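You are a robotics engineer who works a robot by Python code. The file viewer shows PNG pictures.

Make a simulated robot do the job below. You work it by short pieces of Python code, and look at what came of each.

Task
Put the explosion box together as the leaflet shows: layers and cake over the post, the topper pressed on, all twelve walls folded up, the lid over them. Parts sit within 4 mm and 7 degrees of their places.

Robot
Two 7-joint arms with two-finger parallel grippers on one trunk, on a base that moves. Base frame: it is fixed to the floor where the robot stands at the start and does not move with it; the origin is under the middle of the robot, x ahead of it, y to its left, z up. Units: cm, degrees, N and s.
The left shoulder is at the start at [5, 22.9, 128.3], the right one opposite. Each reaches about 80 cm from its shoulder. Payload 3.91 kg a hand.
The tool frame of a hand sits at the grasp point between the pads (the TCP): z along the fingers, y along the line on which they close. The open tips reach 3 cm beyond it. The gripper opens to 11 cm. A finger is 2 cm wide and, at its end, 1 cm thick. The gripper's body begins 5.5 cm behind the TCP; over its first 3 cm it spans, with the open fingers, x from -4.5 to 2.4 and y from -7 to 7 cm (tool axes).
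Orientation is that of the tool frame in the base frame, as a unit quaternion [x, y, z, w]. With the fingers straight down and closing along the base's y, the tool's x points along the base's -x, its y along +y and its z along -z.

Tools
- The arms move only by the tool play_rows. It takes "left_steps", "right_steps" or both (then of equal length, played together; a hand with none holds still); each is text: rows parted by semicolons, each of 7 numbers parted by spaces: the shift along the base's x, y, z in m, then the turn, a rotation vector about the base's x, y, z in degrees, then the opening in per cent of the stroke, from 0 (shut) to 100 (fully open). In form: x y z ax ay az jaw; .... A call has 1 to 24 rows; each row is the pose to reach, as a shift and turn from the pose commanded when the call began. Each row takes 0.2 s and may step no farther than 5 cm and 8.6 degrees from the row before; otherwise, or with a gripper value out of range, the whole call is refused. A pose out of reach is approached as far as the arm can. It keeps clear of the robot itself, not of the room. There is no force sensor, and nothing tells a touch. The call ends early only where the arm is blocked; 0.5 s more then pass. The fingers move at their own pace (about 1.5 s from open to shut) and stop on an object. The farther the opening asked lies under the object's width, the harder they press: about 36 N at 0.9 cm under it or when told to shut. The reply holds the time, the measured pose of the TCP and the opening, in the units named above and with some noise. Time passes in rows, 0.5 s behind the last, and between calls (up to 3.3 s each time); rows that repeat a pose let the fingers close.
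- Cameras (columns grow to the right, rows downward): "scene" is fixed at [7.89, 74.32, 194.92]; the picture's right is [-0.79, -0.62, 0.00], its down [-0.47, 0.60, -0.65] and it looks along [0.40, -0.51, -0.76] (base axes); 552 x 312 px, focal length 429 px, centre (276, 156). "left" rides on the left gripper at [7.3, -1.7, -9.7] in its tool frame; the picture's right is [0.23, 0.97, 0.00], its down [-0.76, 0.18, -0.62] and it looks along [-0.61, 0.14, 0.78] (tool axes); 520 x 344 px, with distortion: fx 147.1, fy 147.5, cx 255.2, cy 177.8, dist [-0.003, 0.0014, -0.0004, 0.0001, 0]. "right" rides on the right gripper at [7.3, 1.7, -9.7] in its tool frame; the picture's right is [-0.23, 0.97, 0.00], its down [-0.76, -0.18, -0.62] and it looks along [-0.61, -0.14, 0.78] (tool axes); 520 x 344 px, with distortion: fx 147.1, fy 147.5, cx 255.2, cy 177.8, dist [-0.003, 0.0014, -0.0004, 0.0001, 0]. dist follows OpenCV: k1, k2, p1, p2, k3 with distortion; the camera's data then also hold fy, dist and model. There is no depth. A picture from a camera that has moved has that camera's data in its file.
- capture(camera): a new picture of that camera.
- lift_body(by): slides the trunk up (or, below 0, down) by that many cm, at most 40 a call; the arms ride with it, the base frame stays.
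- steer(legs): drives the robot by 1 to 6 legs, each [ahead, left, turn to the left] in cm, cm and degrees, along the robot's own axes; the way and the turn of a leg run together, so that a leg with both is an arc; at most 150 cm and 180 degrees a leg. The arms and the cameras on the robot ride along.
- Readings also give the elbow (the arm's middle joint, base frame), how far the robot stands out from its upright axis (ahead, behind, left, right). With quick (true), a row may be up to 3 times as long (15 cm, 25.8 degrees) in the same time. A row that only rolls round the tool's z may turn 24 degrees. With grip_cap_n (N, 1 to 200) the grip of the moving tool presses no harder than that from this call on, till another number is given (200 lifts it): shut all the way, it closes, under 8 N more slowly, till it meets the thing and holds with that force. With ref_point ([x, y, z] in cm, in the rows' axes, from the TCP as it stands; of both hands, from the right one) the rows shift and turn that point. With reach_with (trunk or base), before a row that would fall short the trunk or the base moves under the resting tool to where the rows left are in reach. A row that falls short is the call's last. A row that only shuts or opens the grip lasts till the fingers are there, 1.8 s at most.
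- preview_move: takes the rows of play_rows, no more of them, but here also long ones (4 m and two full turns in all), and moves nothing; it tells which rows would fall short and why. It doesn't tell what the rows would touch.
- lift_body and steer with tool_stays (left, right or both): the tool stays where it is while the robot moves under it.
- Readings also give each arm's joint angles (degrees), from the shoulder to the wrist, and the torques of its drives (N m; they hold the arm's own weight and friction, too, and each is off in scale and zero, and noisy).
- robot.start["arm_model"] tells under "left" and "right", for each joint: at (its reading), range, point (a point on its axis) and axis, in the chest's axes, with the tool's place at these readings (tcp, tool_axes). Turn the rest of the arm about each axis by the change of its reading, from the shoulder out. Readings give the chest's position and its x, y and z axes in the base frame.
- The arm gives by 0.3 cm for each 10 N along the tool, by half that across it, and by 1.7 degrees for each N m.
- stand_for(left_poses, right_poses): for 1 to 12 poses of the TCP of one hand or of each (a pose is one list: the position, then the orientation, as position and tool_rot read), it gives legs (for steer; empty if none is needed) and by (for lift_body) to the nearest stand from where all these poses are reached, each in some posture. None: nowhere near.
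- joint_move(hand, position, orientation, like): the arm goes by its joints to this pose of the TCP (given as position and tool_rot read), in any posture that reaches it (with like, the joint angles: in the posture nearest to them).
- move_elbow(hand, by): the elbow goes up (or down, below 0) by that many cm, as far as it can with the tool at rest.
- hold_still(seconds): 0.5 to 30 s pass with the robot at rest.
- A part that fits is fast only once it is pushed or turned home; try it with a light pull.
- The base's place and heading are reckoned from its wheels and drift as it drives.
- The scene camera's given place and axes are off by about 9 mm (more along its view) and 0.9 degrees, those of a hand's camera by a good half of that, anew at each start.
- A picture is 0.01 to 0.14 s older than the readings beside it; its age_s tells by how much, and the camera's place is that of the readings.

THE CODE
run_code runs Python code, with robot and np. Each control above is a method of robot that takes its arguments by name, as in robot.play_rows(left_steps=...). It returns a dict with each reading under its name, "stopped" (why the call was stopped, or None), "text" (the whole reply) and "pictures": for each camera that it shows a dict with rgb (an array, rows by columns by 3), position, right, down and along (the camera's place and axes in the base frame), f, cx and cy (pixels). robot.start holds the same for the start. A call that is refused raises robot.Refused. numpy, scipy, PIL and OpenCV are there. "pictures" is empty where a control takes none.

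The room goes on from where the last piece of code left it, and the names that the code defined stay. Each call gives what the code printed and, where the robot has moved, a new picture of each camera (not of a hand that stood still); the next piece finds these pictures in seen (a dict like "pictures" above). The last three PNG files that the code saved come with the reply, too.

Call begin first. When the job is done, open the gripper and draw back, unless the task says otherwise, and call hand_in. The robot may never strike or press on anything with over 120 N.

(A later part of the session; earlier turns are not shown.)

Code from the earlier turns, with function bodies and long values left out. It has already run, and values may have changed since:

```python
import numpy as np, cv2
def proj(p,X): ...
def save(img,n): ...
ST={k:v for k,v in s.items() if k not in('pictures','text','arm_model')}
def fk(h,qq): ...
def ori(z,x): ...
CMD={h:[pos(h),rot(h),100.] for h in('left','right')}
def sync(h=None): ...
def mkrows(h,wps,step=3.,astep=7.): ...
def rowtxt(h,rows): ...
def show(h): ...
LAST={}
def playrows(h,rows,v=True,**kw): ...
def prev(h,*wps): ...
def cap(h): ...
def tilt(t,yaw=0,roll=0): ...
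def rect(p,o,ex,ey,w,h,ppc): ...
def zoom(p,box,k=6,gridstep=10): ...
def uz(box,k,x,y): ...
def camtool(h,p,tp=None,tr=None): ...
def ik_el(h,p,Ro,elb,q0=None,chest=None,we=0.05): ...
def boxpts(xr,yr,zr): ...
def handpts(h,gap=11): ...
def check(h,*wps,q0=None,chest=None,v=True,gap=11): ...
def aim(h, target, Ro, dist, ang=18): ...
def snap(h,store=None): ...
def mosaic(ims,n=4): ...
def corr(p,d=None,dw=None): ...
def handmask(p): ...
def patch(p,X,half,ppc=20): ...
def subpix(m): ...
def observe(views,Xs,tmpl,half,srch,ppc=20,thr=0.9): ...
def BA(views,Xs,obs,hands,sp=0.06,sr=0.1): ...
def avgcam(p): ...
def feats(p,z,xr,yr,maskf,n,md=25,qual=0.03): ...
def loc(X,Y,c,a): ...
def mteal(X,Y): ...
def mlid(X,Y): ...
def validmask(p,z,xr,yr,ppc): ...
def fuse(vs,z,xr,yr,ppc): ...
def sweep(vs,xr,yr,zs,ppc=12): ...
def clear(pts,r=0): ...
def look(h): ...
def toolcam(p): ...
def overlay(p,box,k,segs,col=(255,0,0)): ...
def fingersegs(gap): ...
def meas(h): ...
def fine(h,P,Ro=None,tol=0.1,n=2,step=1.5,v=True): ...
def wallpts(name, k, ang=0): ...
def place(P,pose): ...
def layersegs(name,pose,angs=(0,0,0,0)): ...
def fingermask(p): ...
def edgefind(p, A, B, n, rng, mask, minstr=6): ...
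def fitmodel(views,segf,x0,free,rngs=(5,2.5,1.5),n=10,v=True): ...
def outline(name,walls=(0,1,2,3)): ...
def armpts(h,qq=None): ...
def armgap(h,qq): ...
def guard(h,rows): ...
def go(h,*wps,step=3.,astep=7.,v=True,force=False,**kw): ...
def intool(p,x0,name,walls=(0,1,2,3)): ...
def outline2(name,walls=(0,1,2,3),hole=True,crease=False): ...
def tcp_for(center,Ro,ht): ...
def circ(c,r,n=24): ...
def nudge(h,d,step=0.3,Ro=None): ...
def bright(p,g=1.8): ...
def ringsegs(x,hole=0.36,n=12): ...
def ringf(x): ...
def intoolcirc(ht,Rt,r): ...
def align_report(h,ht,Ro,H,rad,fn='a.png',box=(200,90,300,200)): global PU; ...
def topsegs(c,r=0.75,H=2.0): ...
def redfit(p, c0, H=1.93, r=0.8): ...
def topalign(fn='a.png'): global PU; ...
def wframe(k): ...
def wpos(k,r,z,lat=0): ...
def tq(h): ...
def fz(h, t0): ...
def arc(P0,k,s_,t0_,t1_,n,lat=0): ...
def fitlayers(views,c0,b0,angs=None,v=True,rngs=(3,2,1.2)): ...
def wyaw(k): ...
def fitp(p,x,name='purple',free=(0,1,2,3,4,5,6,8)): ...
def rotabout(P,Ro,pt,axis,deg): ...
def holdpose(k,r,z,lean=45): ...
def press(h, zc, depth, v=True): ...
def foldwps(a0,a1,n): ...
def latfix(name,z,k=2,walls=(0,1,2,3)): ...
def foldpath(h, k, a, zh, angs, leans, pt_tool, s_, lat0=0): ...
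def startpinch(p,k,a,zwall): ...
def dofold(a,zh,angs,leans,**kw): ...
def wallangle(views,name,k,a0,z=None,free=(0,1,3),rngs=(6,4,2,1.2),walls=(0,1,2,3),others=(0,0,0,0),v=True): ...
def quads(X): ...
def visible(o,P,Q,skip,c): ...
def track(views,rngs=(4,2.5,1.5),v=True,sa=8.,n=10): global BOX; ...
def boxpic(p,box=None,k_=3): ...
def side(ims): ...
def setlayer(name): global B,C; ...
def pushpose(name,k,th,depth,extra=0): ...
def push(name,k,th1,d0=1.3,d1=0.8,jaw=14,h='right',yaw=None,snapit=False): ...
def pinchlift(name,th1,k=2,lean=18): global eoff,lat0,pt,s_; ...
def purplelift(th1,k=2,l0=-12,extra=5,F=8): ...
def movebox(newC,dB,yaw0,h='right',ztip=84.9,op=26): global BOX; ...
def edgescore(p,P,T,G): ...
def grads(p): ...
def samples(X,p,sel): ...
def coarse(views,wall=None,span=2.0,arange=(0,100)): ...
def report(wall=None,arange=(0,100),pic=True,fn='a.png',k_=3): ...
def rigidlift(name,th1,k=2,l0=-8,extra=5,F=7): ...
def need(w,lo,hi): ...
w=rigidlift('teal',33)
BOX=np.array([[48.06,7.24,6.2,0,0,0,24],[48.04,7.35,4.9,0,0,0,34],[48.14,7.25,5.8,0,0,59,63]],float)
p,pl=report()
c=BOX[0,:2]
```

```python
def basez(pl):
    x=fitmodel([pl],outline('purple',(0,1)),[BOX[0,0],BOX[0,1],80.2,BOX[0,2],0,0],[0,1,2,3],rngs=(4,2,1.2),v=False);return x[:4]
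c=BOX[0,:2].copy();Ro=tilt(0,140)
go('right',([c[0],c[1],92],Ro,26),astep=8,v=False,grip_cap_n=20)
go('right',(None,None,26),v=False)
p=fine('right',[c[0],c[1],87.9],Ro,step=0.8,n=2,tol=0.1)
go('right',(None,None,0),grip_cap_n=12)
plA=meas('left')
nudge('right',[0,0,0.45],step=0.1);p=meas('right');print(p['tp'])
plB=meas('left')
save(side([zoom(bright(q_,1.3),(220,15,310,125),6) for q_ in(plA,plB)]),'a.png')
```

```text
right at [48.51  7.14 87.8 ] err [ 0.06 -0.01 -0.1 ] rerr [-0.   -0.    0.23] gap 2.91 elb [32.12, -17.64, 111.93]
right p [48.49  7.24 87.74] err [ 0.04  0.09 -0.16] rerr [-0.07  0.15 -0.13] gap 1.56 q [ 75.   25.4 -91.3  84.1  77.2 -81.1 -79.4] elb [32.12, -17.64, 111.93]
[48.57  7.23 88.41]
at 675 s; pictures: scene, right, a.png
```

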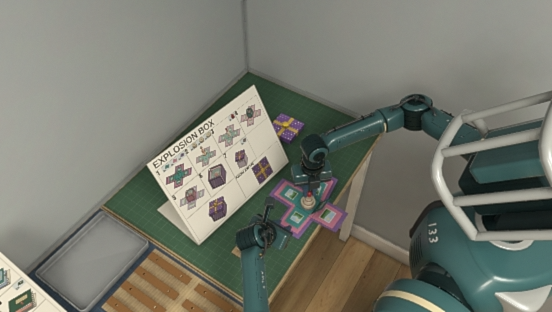

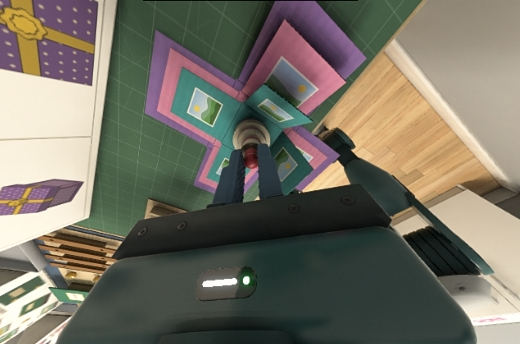

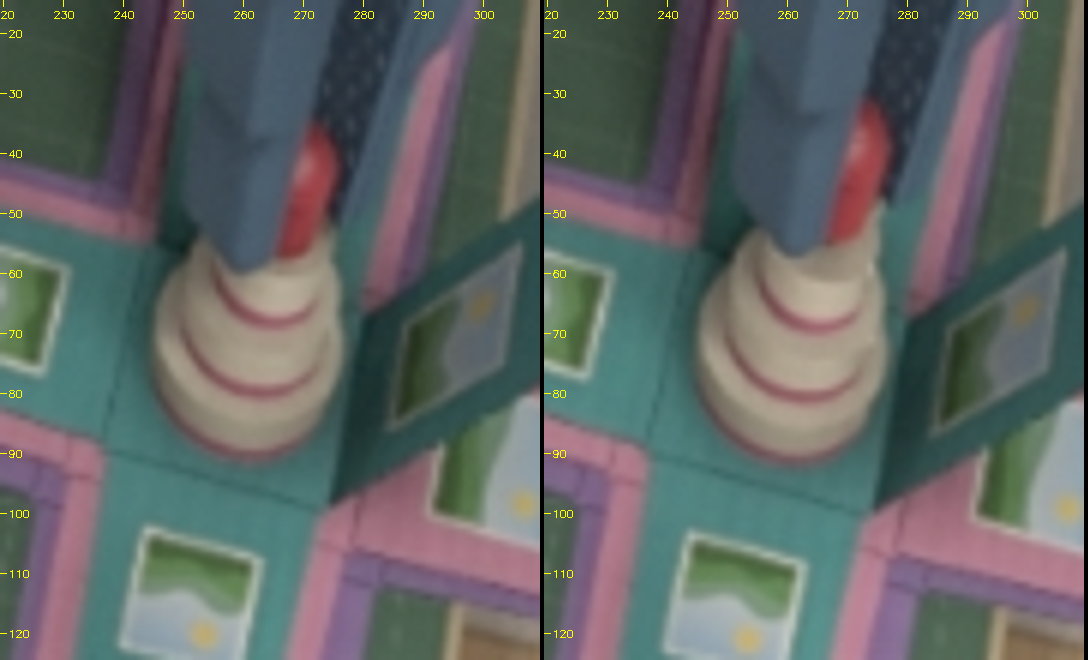

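```python
p=meas('right');pl=meas('left')
print(p['tp'],pl['tp'])
uv=proj(pl,[[48.5,7.2,85]])[0];print(uv)
b=(int(uv[0]-45),int(uv[1]-50),int(uv[0]+45),int(uv[1]+50))
uv2=proj(p,[[48.5,7.2,85]])[0];print(uv2)
b2=(int(uv2[0]-45),int(uv2[1]-50),int(uv2[0]+45),int(uv2[1]+50))
save(side([zoom(pl,b,7),zoom(p,b2,7)]),'a.png')
save(side([pl['rgb'],p['rgb']]),'b.png')
```

```text
[48.57  7.23 88.41] [46.82 23.65 88.76]
[266.97  47.25]
[252.03 153.09]
at 675 s; pictures: a.png, b.png
```

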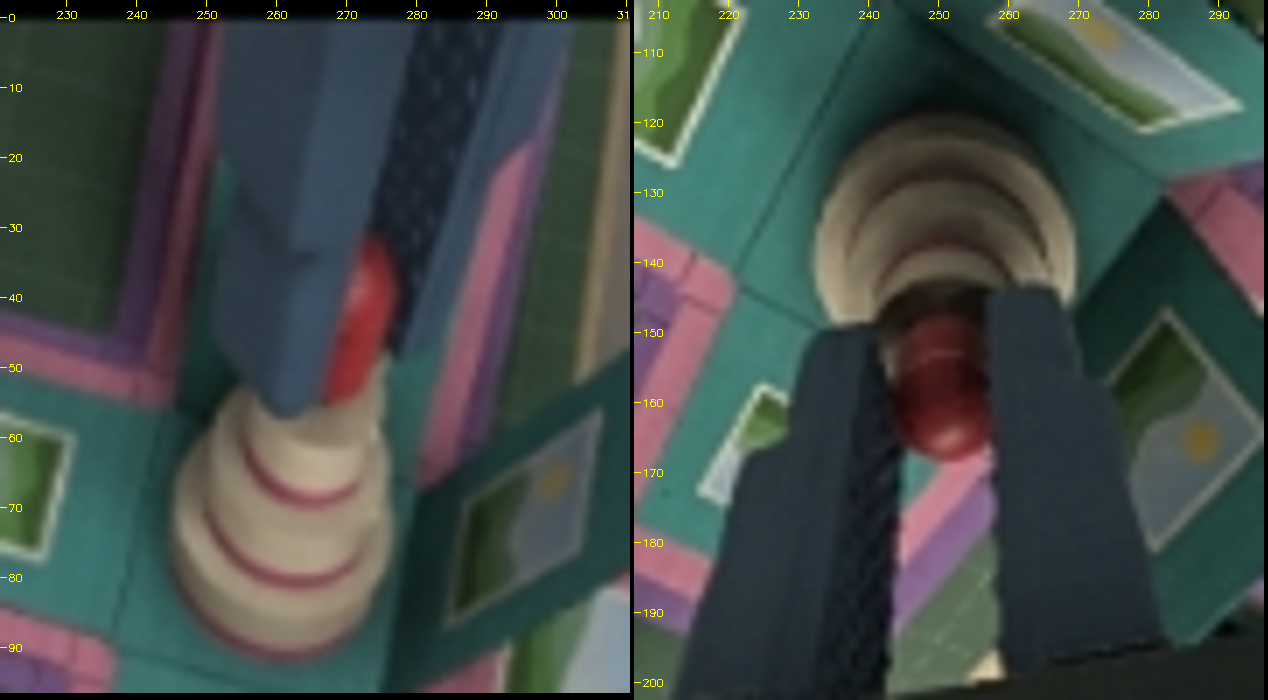

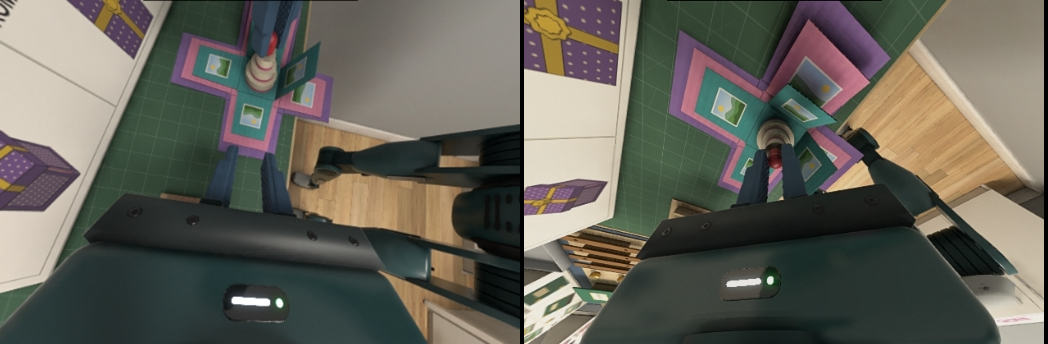

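```python
go('right',(None,None,0),grip_cap_n=25,v=False)
t0=tq('right')
for i in range(5):
    nudge('right',[0,0,-0.15],step=0.15)
    p=meas('right');print(i,'cmd',CMD['right'][0],'tp',p['tp'],'gap',p['gap'],'dtq',(tq('right')-t0).round(1),'F',fz('right',t0).round(1))
pl=meas('left')
uv=proj(pl,[[48.5,7.2,85]])[0]
b=(int(uv[0]-45),int(uv[1]-47),int(uv[0]+45),int(uv[1]+50))
uv2=proj(p,[[48.5,7.2,85]])[0]
b2=(int(uv2[0]-45),int(uv2[1]-50),int(uv2[0]+45),int(uv2[1]+50))
save(side([zoom(pl,b,7),zoom(p,b2,7)]),'a.png')
```

```text
0 cmd [48.45  7.15 88.2 ] tp [48.46  7.21 88.22] gap 1.52 dtq [-0.7 -0.1  0.4 -0.  -0.1  0.1 -0. ] F [-0.6 -0.7  1.1]
1 cmd [48.45  7.15 88.05] tp [48.47  7.18 88.03] gap 1.52 dtq [-0.1 -0.4  0.1 -0.3 -0.1 -0.   0. ] F [-1.1 -0.8  0.9]
2 cmd [48.45  7.15 87.9 ] tp [48.53  7.29 87.86] gap 1.52 dtq [-0.5  0.7 -0.1  0.4 -0.1  0.1  0.1] F [1.  0.9 0.1]
3 cmd [48.45  7.15 87.75] tp [48.53  7.28 87.86] gap 1.52 dtq [-1.1  0.2 -0.8  0.1 -0.1  0.2 -0. ] F [-0.  -0.1  2.5]
4 cmd [48.45  7.15 87.6 ] tp [48.53  7.28 87.88] gap 1.52 dtq [-2.2 -0.2 -1.1 -0.8 -0.2  0.2 -0. ] F [-2.4 -1.3  6.4]
at 678 s; pictures: scene, right, a.png
```

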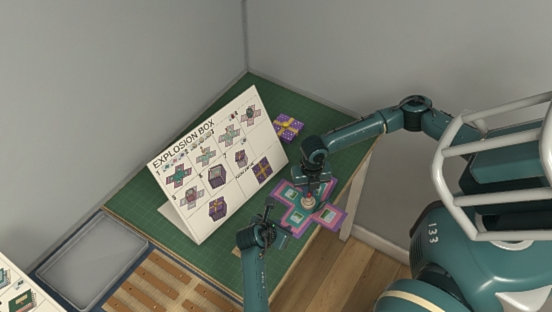

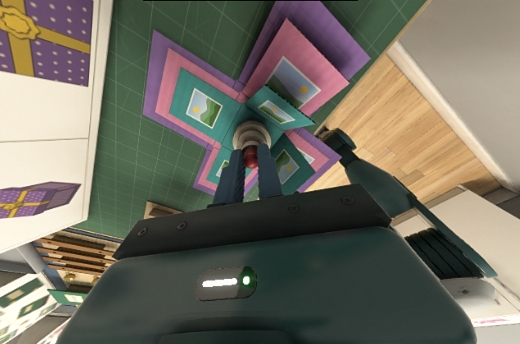

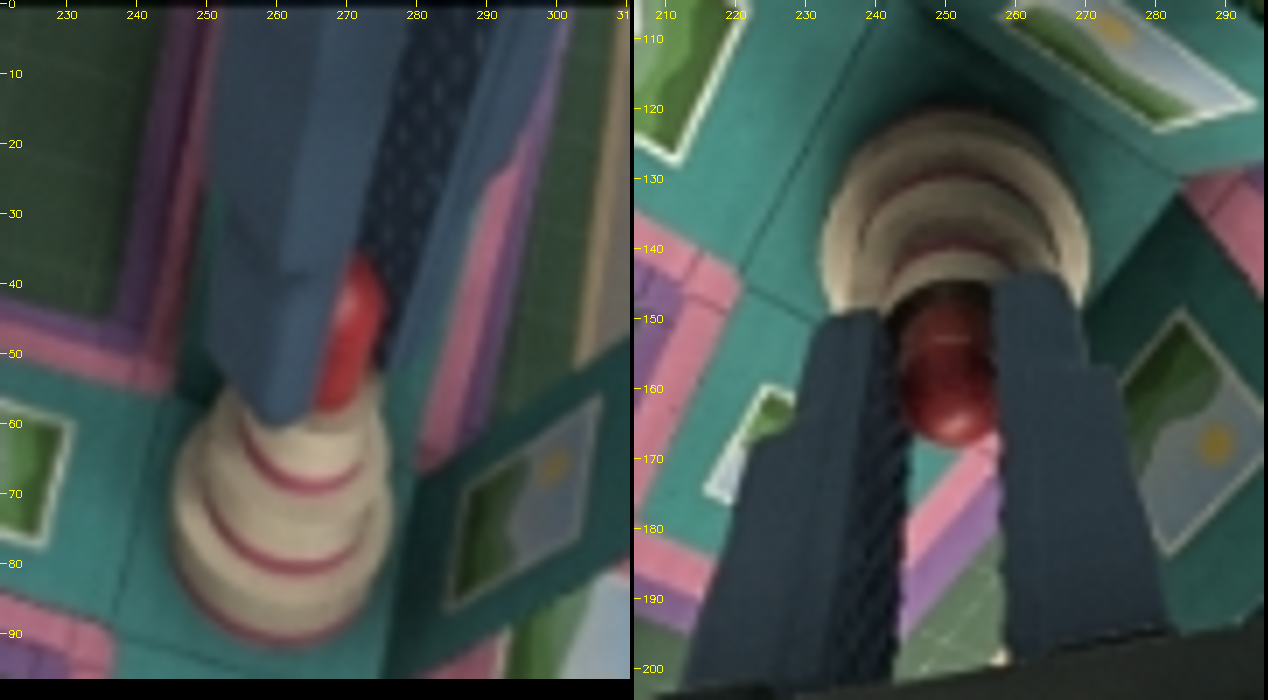

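```python
for i in range(4):
    nudge('right',[0,0,-0.13],step=0.15)
    p=meas('right');print(i,'cmd',CMD['right'][0],'tp',p['tp'],'gap',p['gap'],'dtq',(tq('right')-t0).round(1),'F',fz('right',t0).round(1))
pl=meas('left')
save(side([zoom(pl,b,7),zoom(p,b2,7)]),'a.png')
```

```text
0 cmd [48.45  7.15 87.47] tp [48.53  7.28 87.88] gap 1.52 dtq [-3.5 -0.1 -1.8 -0.6 -0.4  0.5 -0. ] F [-2.  -1.5  8.8]
1 cmd [48.45  7.15 87.34] tp [48.55  7.27 87.87] gap 1.52 dtq [-3.9  0.8 -2.6 -1.2 -0.6  0.6 -0. ] F [-3.1 -0.3 10.8]
2 cmd [48.45  7.15 87.21] tp [48.63  7.31 87.74] gap 1.53 dtq [-4.5 -0.4 -3.  -0.2 -0.4  0.6  0.1] F [-1.2 -2.  11.2]
3 cmd [48.45  7.15 87.08] tp [48.42  7.26 87.56] gap 1.53 dtq [-4.2 -0.6 -2.7 -0.3 -0.3  0.7 -0.1] F [-1.6 -2.5 10.7]
at 680 s; pictures: scene, a.png
```

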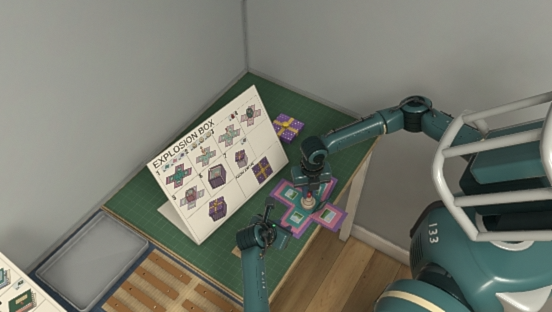

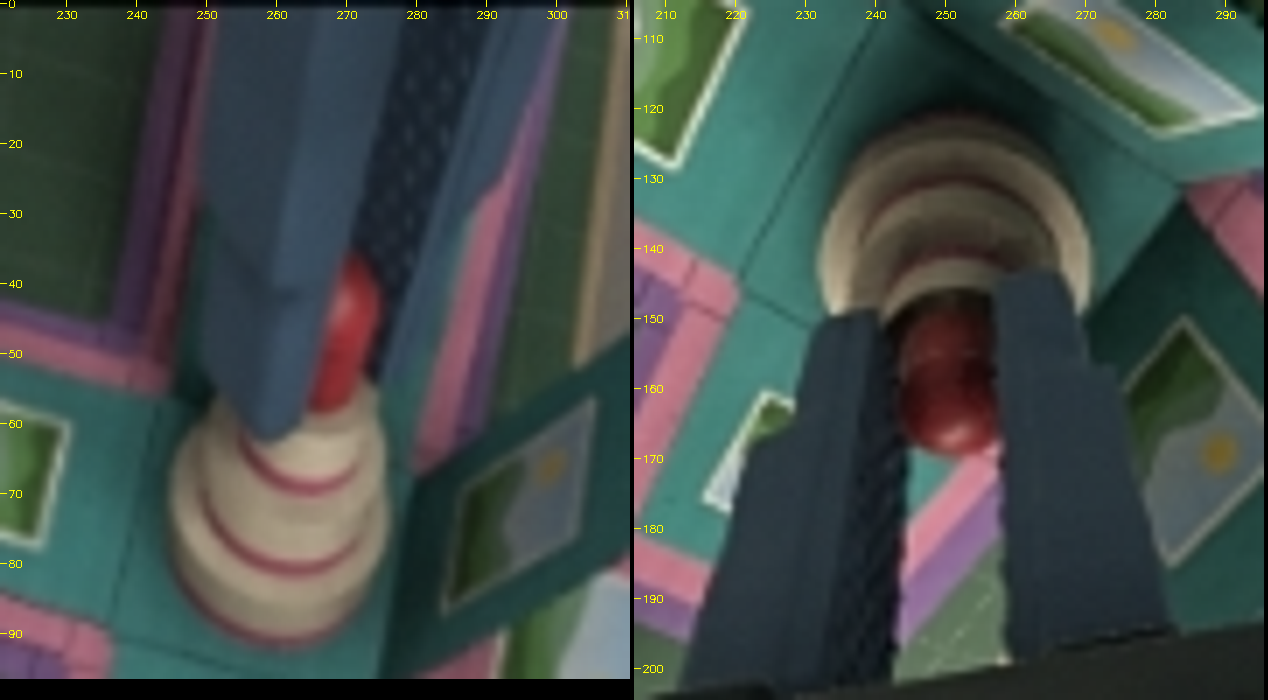

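```python
nudge('right',[0,0,0.5],step=0.25)
go('right',(None,None,26),v=False)
nudge('right',[0,0,3.5],step=1.5)
go('right',(None,None,0),grip_cap_n=20,v=False)
p=meas('right');pl=meas('left');print(p['tp'],p['gap'])
segs=topsegs([48.5,7.22,84.57],0.8,1.93)+[circ([48.5,7.22,84.57],1.2)]
uv2=proj(p,[[48.5,7.2,85]])[0]
b2=(int(uv2[0]-45),int(uv2[1]-50),int(uv2[0]+45),int(uv2[1]+50))
save(side([overlay(pl,b,7,segs,(255,255,0)),overlay(p,b2,7,segs,(255,255,0))]),'a.png')
save(side([zoom(pl,b,7),zoom(p,b2,7)]),'b.png')
```

```text
[48.51  7.28 90.93] 0.08
at 683 s; pictures: scene, right, a.png, b.png
```

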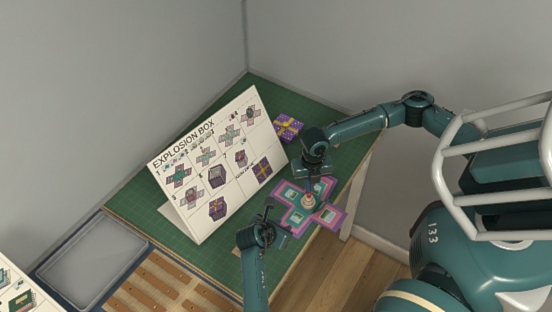

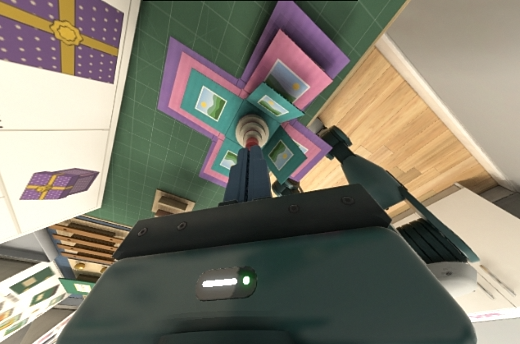

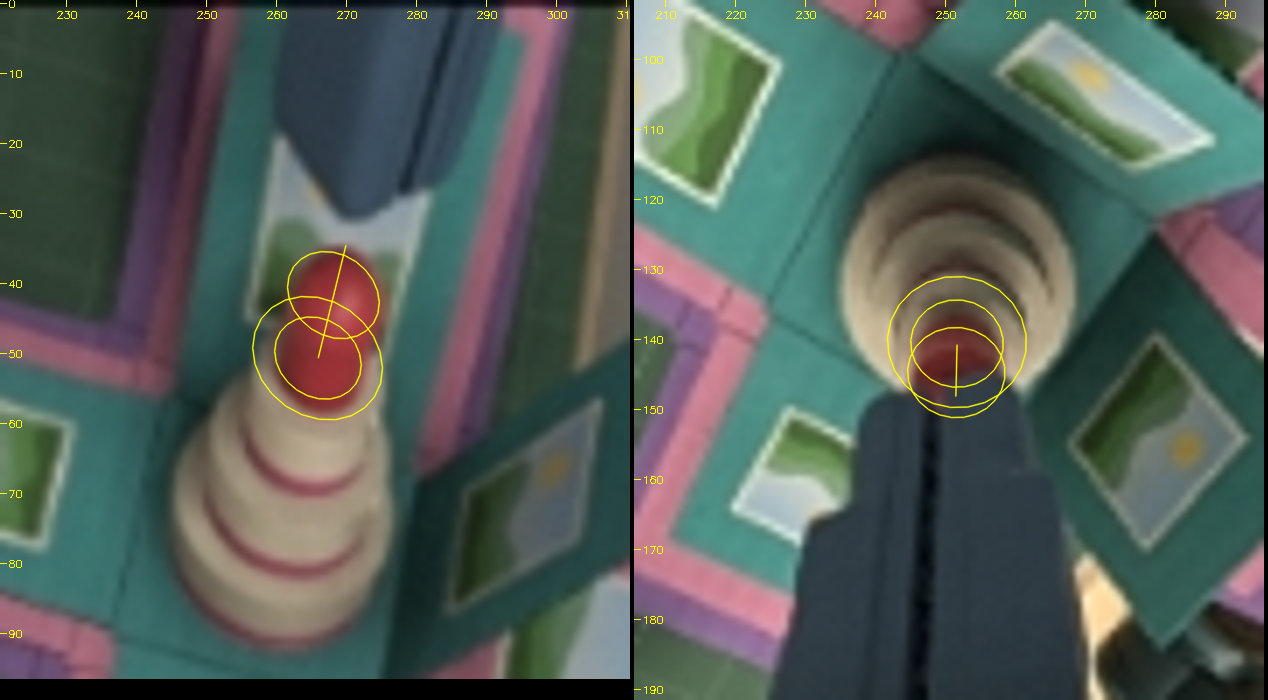

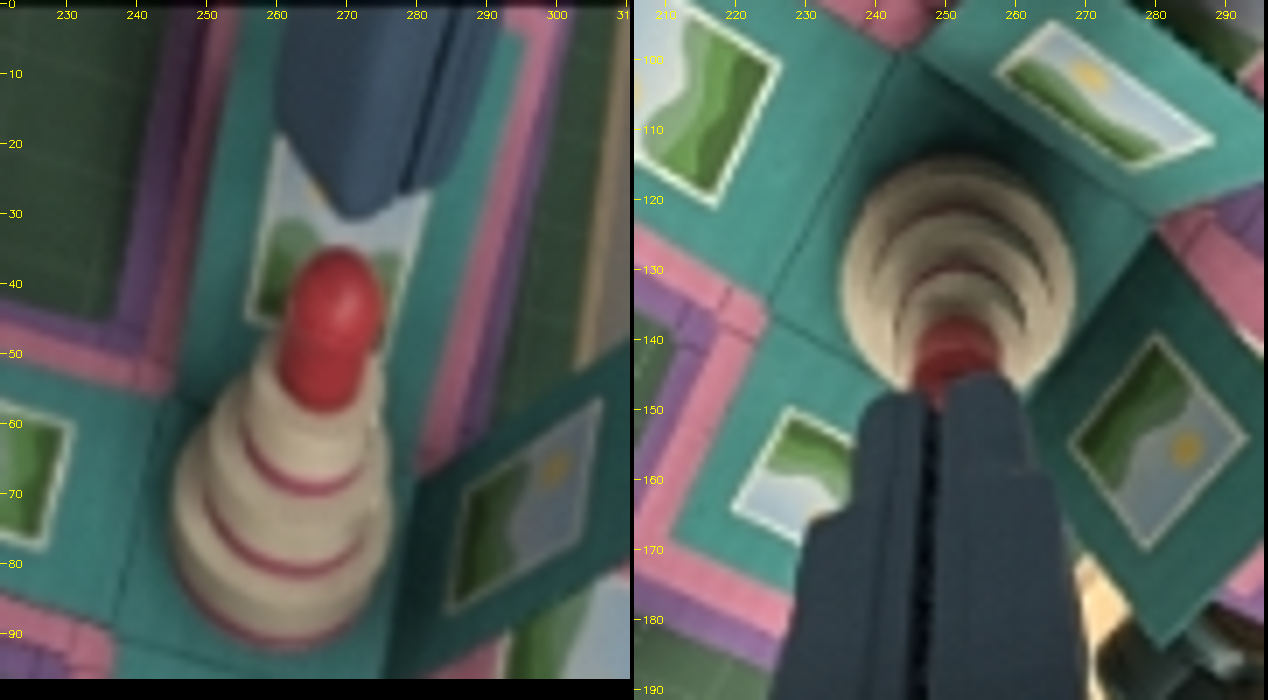

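```python
p=fine('right',[48.45,7.2,89.9],step=0.4,n=1,tol=0.12)
t0=tq('right')
for i in range(9):
    nudge('right',[0,0,-0.15],step=0.15)
    p=meas('right');F=fz('right',t0);print(i,'cmd',CMD['right'][0],'tp',p['tp'],'dtq',(tq('right')-t0).round(1),'F',F.round(1))
    if F[2]>16: break
pl=meas('left')
save(side([zoom(pl,b,7),zoom(p,b2,7)]),'a.png')
```

```text
right at [48.55  7.25 89.79] err [ 0.1   0.05 -0.11] rerr [-0.11  0.04 -0.13] gap 0.08 elb [32.36, -17.8, 112.86]
0 cmd [48.45  7.2  89.75] tp [48.54  7.27 89.79] dtq [ 0.5  0.1  0.2  0.4 -0.  -0.1  0. ] F [ 0.9  0.4 -1.7]
1 cmd [48.45  7.2  89.6 ] tp [48.44  7.37 89.71] dtq [ 0.3 -0.1 -0.2 -0.5 -0.   0.   0. ] F [-1.3 -0.3  0.7]
2 cmd [48.45  7.2  89.45] tp [48.51  7.34 89.68] dtq [-1.4  0.5 -0.8 -0.2 -0.1  0.1 -0. ] F [-0.3  0.5  3.2]
3 cmd [48.45  7.2  89.3 ] tp [48.51  7.34 89.67] dtq [-1.7 -0.3 -1.4 -0.8 -0.3  0.2 -0.1] F [-2.2 -1.1  5.6]
4 cmd [48.45  7.2  89.15] tp [48.59  7.3  89.62] dtq [-2.8 -1.6 -1.8 -0.8  0.   0.5 -0. ] F [-3.1 -3.8  8.8]
5 cmd [48.45  7.2  89.  ] tp [48.6  7.3 89.6] dtq [-4.2 -0.5 -2.4 -0.4  0.1  0.3  0.1] F [-0.6 -1.8  9.6]
6 cmd [48.45  7.2  88.85] tp [48.52  7.27 89.61] dtq [-5.8 -0.5 -3.8  0.1  0.2  0.5 -0.1] F [ 0.9 -1.8 12.5]
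7 cmd [48.45  7.2  88.7 ] tp [48.52  7.27 89.6 ] dtq [-6.5 -1.1 -4.3 -0.8  0.   0.6  0. ] F [-2.1 -3.4 16.3]
at 687 s; pictures: scene, right, a.png
```

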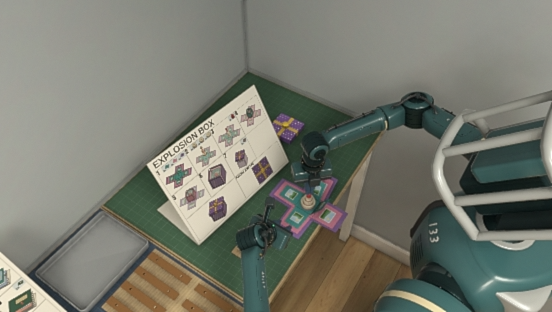

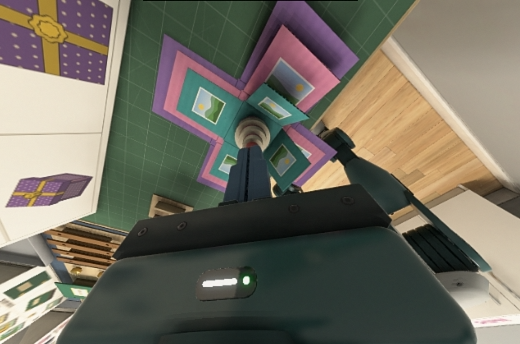

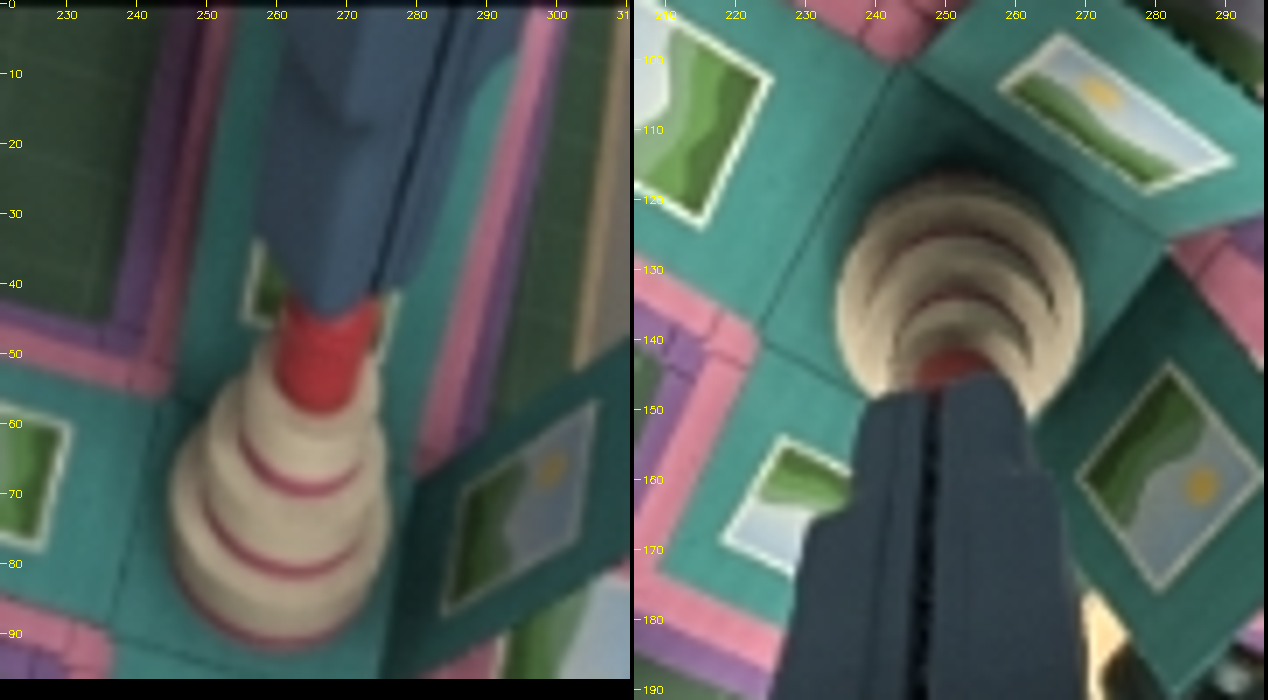

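```python
nudge('right',[0,0,1.0],step=0.3)
nudge('right',[0,0,0.8],step=0.5)
go('right',(None,None,26),v=False)
p0=fine('right',[48.45,7.2,87.95],step=0.7,n=1,tol=0.13)
go('right',(None,None,0),grip_cap_n=12,v=False)
p0=meas('right');pl0=meas('left');print(p0['tp'],p0['gap'])
nudge('right',[0,0,0.55],step=0.12)
p1=meas('right');pl1=meas('left');print(p1['tp'],p1['gap'])
bb=(215,20,335,130)
save(side([zoom(pl0,bb,5),zoom(pl1,bb,5)]),'a.png')
d=np.abs(pl0['rgb'].astype(int)-pl1['rgb']).sum(2)
save(np.clip(d[:180,150:360]*2,0,255).astype(np.uint8).repeat(4,0).repeat(4,1),'b.png')
```

```text
right at [48.41  7.27 87.87] err [-0.04  0.07 -0.08] rerr [-0.15 -0.07 -0.24] gap 2.88 elb [32.15, -17.46, 112.13]
[48.41  7.25 87.85] 1.6
[48.55  7.24 88.54] 1.59
at 694 s; pictures: scene, right, a.png, b.png
```

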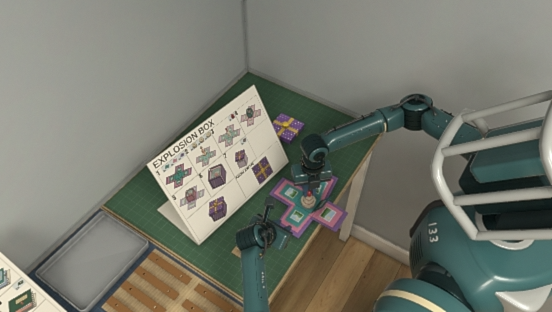

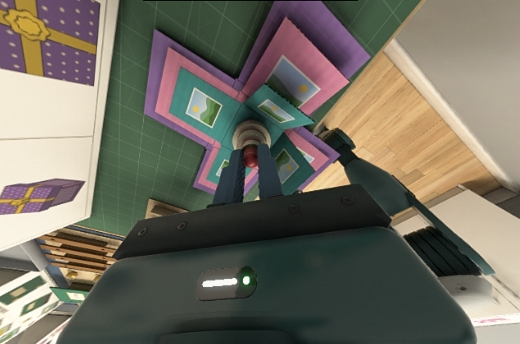

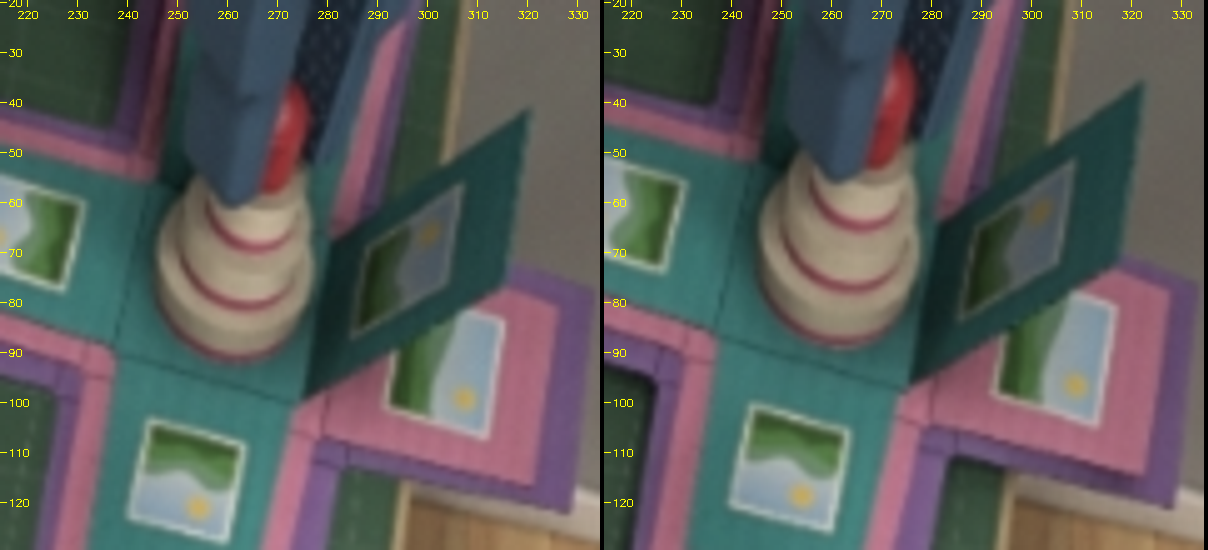

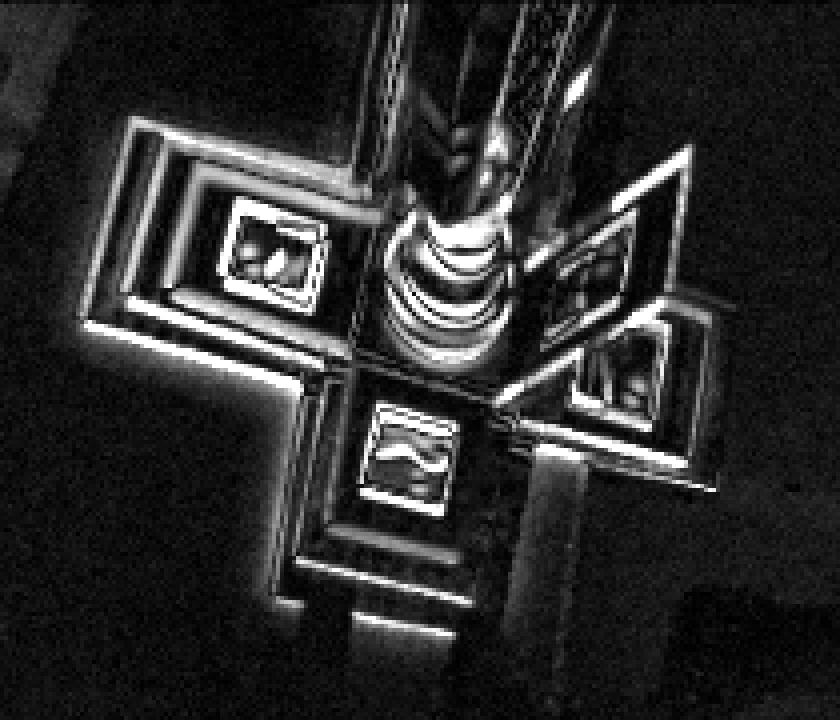

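```python
nudge('right',[0,0,-0.3],step=0.1)
p=meas('right');print(p['tp'])
nudge('right',[0,0,-0.25],step=0.08)
p=meas('right');print(p['tp'])
go('right',(None,None,26),v=False)
nudge('right',[0,0,4.2],step=1.5)
setlayer('pink')
go('right',(wpos(2,7,92),tilt(0,wyaw(2))),step=1.5,v=False)
p,pl=report()
```

```text
[48.51  7.34 88.23]
[48.54  7.28 88.02]
coarse [ 7.88 -0.    0.2   0.  ]
purple [48.35  7.41  5.3  -0.15  1.18  0.57 25.4 ] [32 52 39 33]
pink [48.41  7.48  3.82  0.12  0.75  0.73 34.53] [34 55 37 39]
teal [48.44  7.47  4.02 -0.52 -0.18 59.27 63.03] [37 60 56 49]
at 699 s; pictures: scene, right, a.png
```

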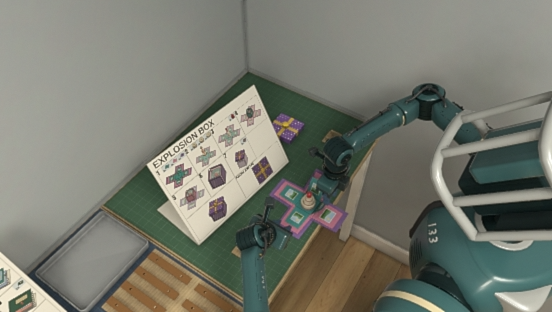

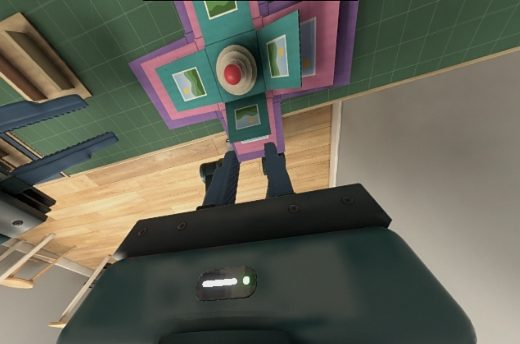

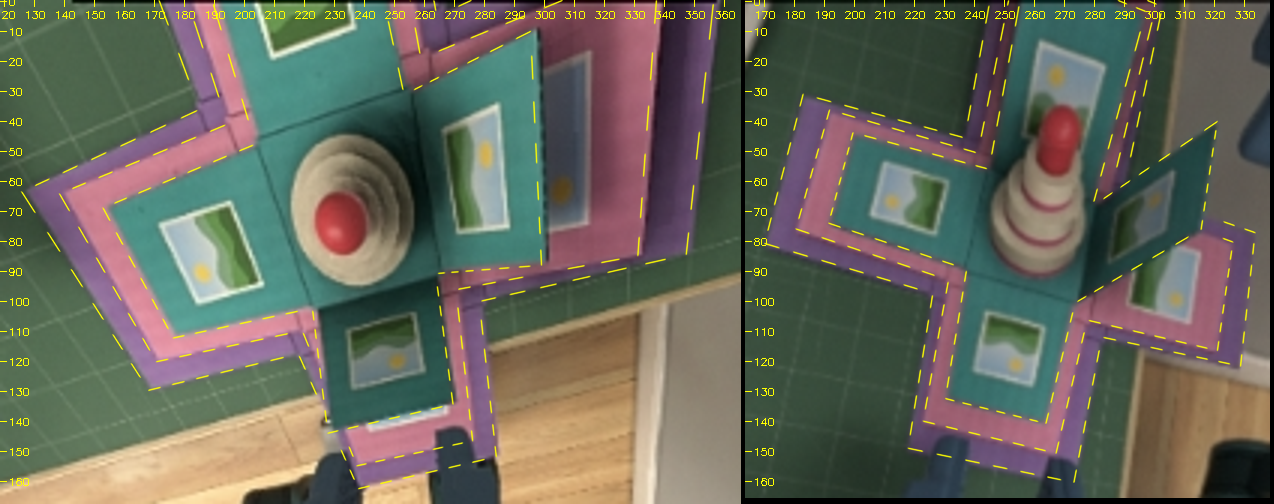

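```python
w=rigidlift('pink',33)
p,pl=report(w,(0,45))
```

```text
pink wall offset [ 0.11 -0.05] hand lateral -0.1 gap 7.21
pinch gap 6.58 expected 6.6 dz 0.02
end gap 6.57 lean 27
coarse [ 7.83  0.2  -0.    0.  ] angles [[6.9, 22.0], [6.9, 24.0], [6.9, 20.0]]
purple [48.46  7.41  5.4   0.19  1.14  0.3  24.95] [32 52 33 34]
pink [48.54  7.46  3.98  0.25  0.76 23.45 34.1 ] [33 56 40 38]
teal [48.54  7.43  4.1  -0.38 -0.03 59.09 63.11] [36 60 57 49]
at 711 s; pictures: scene, right, a.png
```

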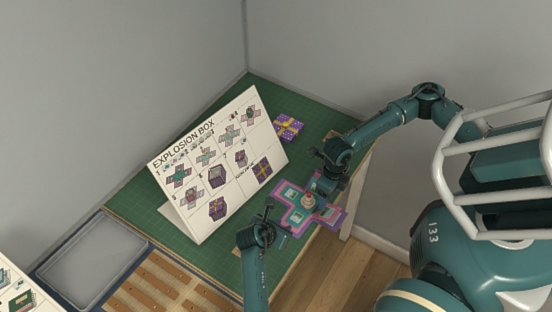

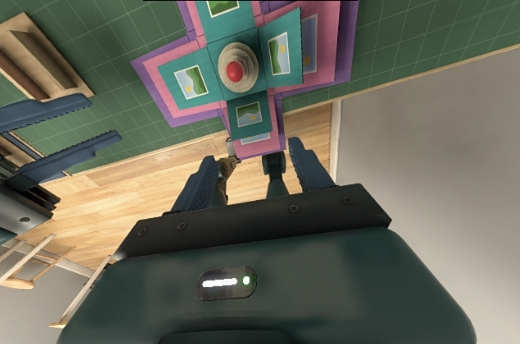

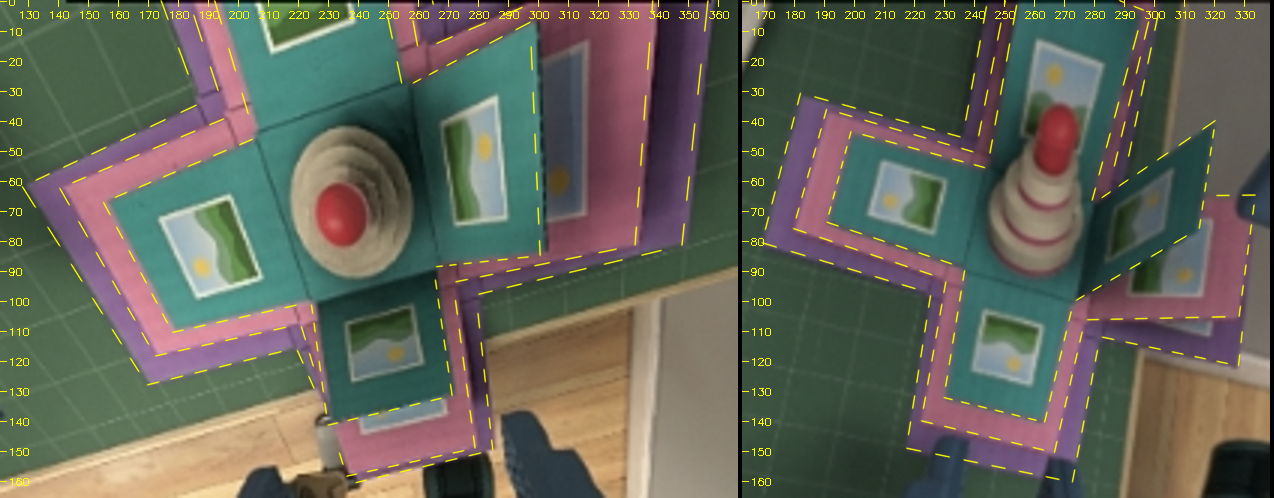

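```python
need((1,2),15,30)
push('pink',2,47,d0=1.7,d1=1.0)
p,pl=report((1,2),(15,55),pic=False)
need((1,2),30,45)
w=rigidlift('purple',34,l0=-12,F=8)
p,pl=report(w,(0,33))
```

```text
end radial err -0.04
coarse [ 7.81 -0.   -0.    0.  ] angles [[6.4, 39.0], [6.3, 37.0], [5.9, 35.0]]
purple [48.56  7.39  5.57  0.32  0.39  0.32 26.24] [30 44 37 28]
pink [48.68  7.42  4.13  0.14  0.31 37.17 34.84] [30 48 45 30]
teal [48.7   7.4   4.35 -0.49 -0.54 58.35 63.33] [30 56 57 31]
purple wall offset [0.16 0.  ] hand lateral -0.01 gap 9.16
pinch gap 8.25 expected 8.2 dz 0.02
end gap 8.25 lean 27
coarse [ 7.88 -0.   -0.    0.  ] angles [[6.5, 22.0], [6.4, 24.0], [6.4, 20.0]]
purple [48.52  7.41  6.04  0.18  1.19 21.93 24.51] [32 52 38 35]
pink [48.61  7.47  4.59  0.09  0.8  36.96 34.42] [33 56 45 39]
teal [48.62  7.43  4.74 -0.6   0.07 59.1  63.07] [36 60 56 49]
at 732 s; pictures: scene, right, a.png
```

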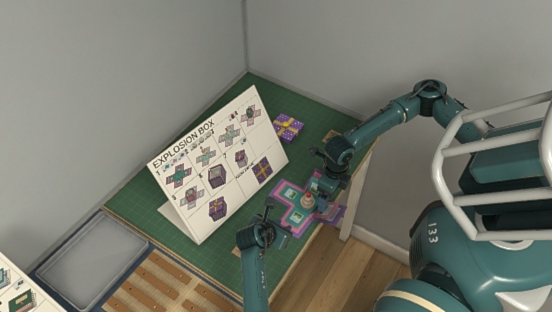

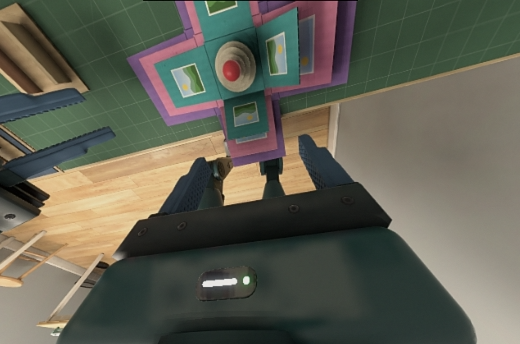

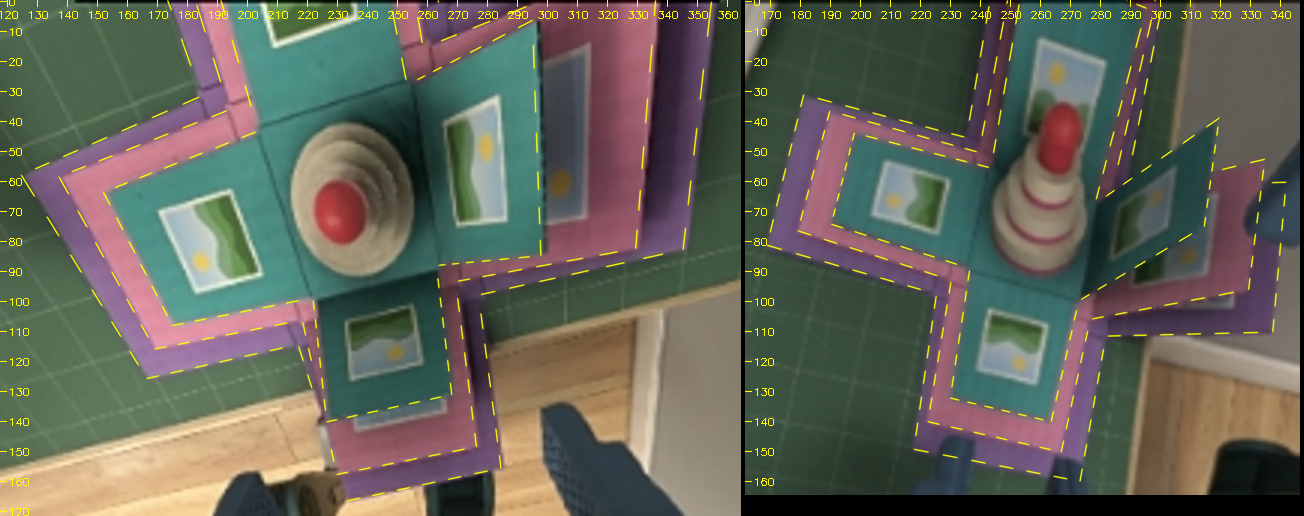

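```python
def griptop(yaw0,h='right',ztip=84.95,op=26,lift=0.55):
    c=BOX[0,:2].copy();Ro=tilt(0,yaw0)
    if CMD[h][0][2]<91.9: go(h,(np.r_[CMD[h][0][:2],92.0],None),step=2,v=False)
    go(h,([c[0],c[1],92],Ro,op),astep=8,v=False,grip_cap_n=20)
    if abs(ST[h+'_finger_gap']-op*0.11)>0.3: go(h,(None,None,op),v=False)
    p=fine(h,[c[0],c[1],ztip+3],Ro,step=0.8,v=True,n=2,tol=0.12)
    go(h,(None,None,0),grip_cap_n=12,v=False)
    p0=meas(h);pl0=meas('left');print('topper gap',p0['gap'],p0['tp'])
    if abs(p0['gap']-1.55)>0.2: raise RuntimeError('bad grip')
    LAST['g']=(CMD[h][0].copy(),p0['tp'].copy(),yaw0)
    nudge(h,[0,0,lift],step=0.12)
    p1=meas(h);pl1=meas('left');print('lifted',p1['tp']-p0['tp'])
    uv=proj(pl0,[[c[0],c[1],82]])[0];bb=(int(uv[0]-70),max(0,int(uv[1]-55)),int(uv[0]+70),int(uv[1]+70))
    d=np.clip(np.abs(pl0['rgb'].astype(int)-pl1['rgb']).sum(2)*2,0,255).astype(np.uint8)
    dd=dict(pl0);dd['rgb']=np.dstack([d]*3)
    save(side([zoom(pl1,bb,4),zoom(dd,bb,4)]),'a.png')
griptop(96)
```

```text
right at [48.43  7.42 87.86] err [-0.08  0.01 -0.09] rerr [-0.01  0.16  0.  ] gap 2.83 elb [32.44, -17.41, 112.1]
topper gap 1.54 [48.42  7.36 87.96]
lifted [-0.06 -0.11  0.39]
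at 740 s; pictures: scene, right, a.png
```

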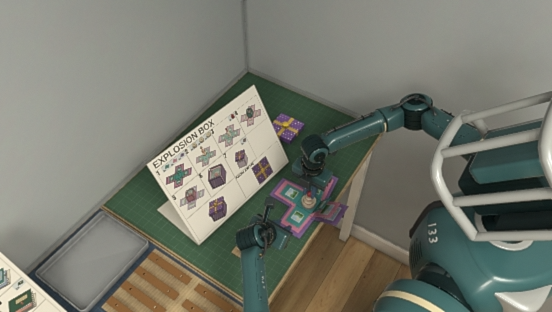

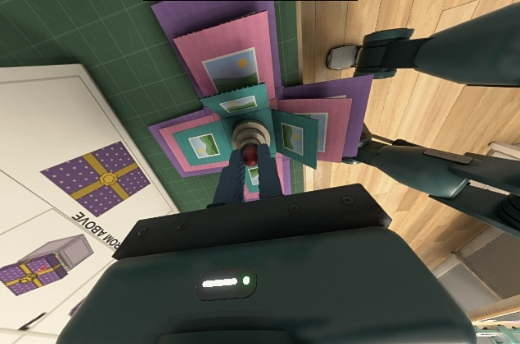

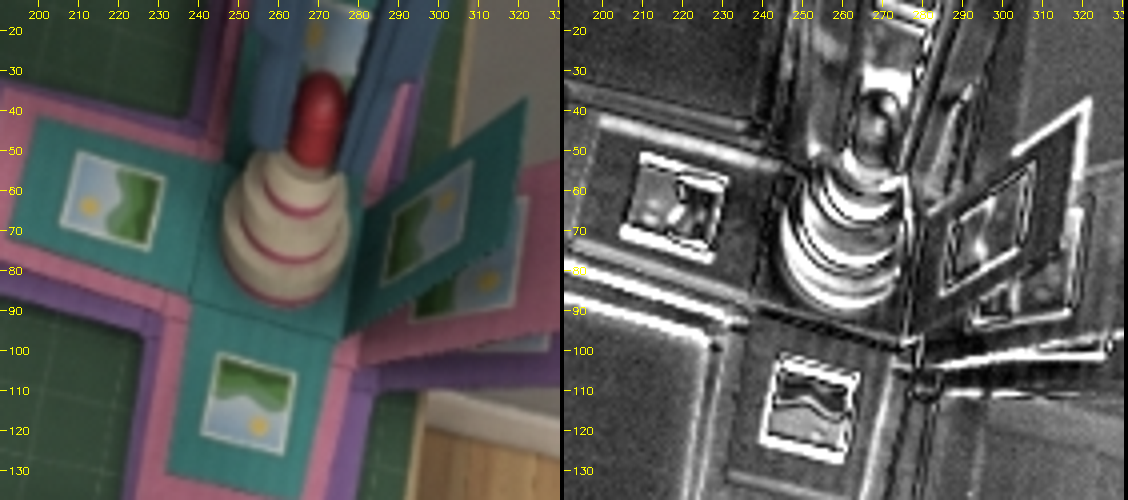

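```python
def turnset(newC,dB,h='right',op=26,extra=0.2):
    P0,tp0,yaw0=LAST['g'];c=BOX[0,:2].copy();d=np.r_[np.array(newC)-c,0]
    if extra: nudge(h,[0,0,extra],step=0.1)
    P=CMD[h][0].copy()
    n=max(4,int(abs(dB)/3.5)+3,int(np.linalg.norm(d)/0.3));u=(1-np.cos(np.linspace(0,np.pi,n+1)[1:]))/2
    rows=[(P+d*t,tilt(0,yaw0+dB*t),0) for t in u]
    bad=guard(h,rows)
    if bad: print(bad);raise RuntimeError('guard')
    playrows(h,rows,v=False)
    p=meas(h);print('height over start',round(p['tp'][2]-tp0[2],2),'rerr',np.degrees((p['rot']*CMD[h][1].inv()).as_rotvec()).round(1))
    for i in range(3):
        dz=p['tp'][2]-tp0[2]
        if dz<0.09: break
        nudge(h,[0,0,-max(0.08,dz-0.08) if i==0 else -max(0.06,dz)],step=0.08);p=meas(h)
    print('set down at',p['tp'],'dz',round(p['tp'][2]-tp0[2],2))
    go(h,(None,None,op),v=False)
    nudge(h,[0,0,4.3],step=1.5)
    BOX[:,:2]+=(p['tp']-tp0)[:2];BOX[:,2]+=dB
    while BOX[0,2]>45: BOX[:,2]-=90;BOX[:,3:]=np.roll(BOX[:,3:],1,axis=1)
    while BOX[0,2]<-45: BOX[:,2]+=90;BOX[:,3:]=np.roll(BOX[:,3:],-1,axis=1)
turnset([48.2,7.35],90)
setlayer('pink')
go('right',(wpos(2,7,92),tilt(0,wyaw(2))),step=1.5,v=False)
p,pl=report()
```

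```text
height over start 0.7 rerr [-0.2 -0.  -0.3]
set down at [47.98  7.29 87.97] dz 0.0
coarse [ 7.75 -0.2  -0.    0.  ]
purple [48.    7.31  5.64 23.3   1.01  0.84 25.88] [23 52 50 22]
pink [47.94  7.41  4.07 35.05  0.84  1.09 35.83] [26 56 54 38]
teal [47.98  7.4   4.18 63.2   0.11  0.02 59.7 ] [41 60 57 49]
at 753 s; pictures: scene, right, a.png
```

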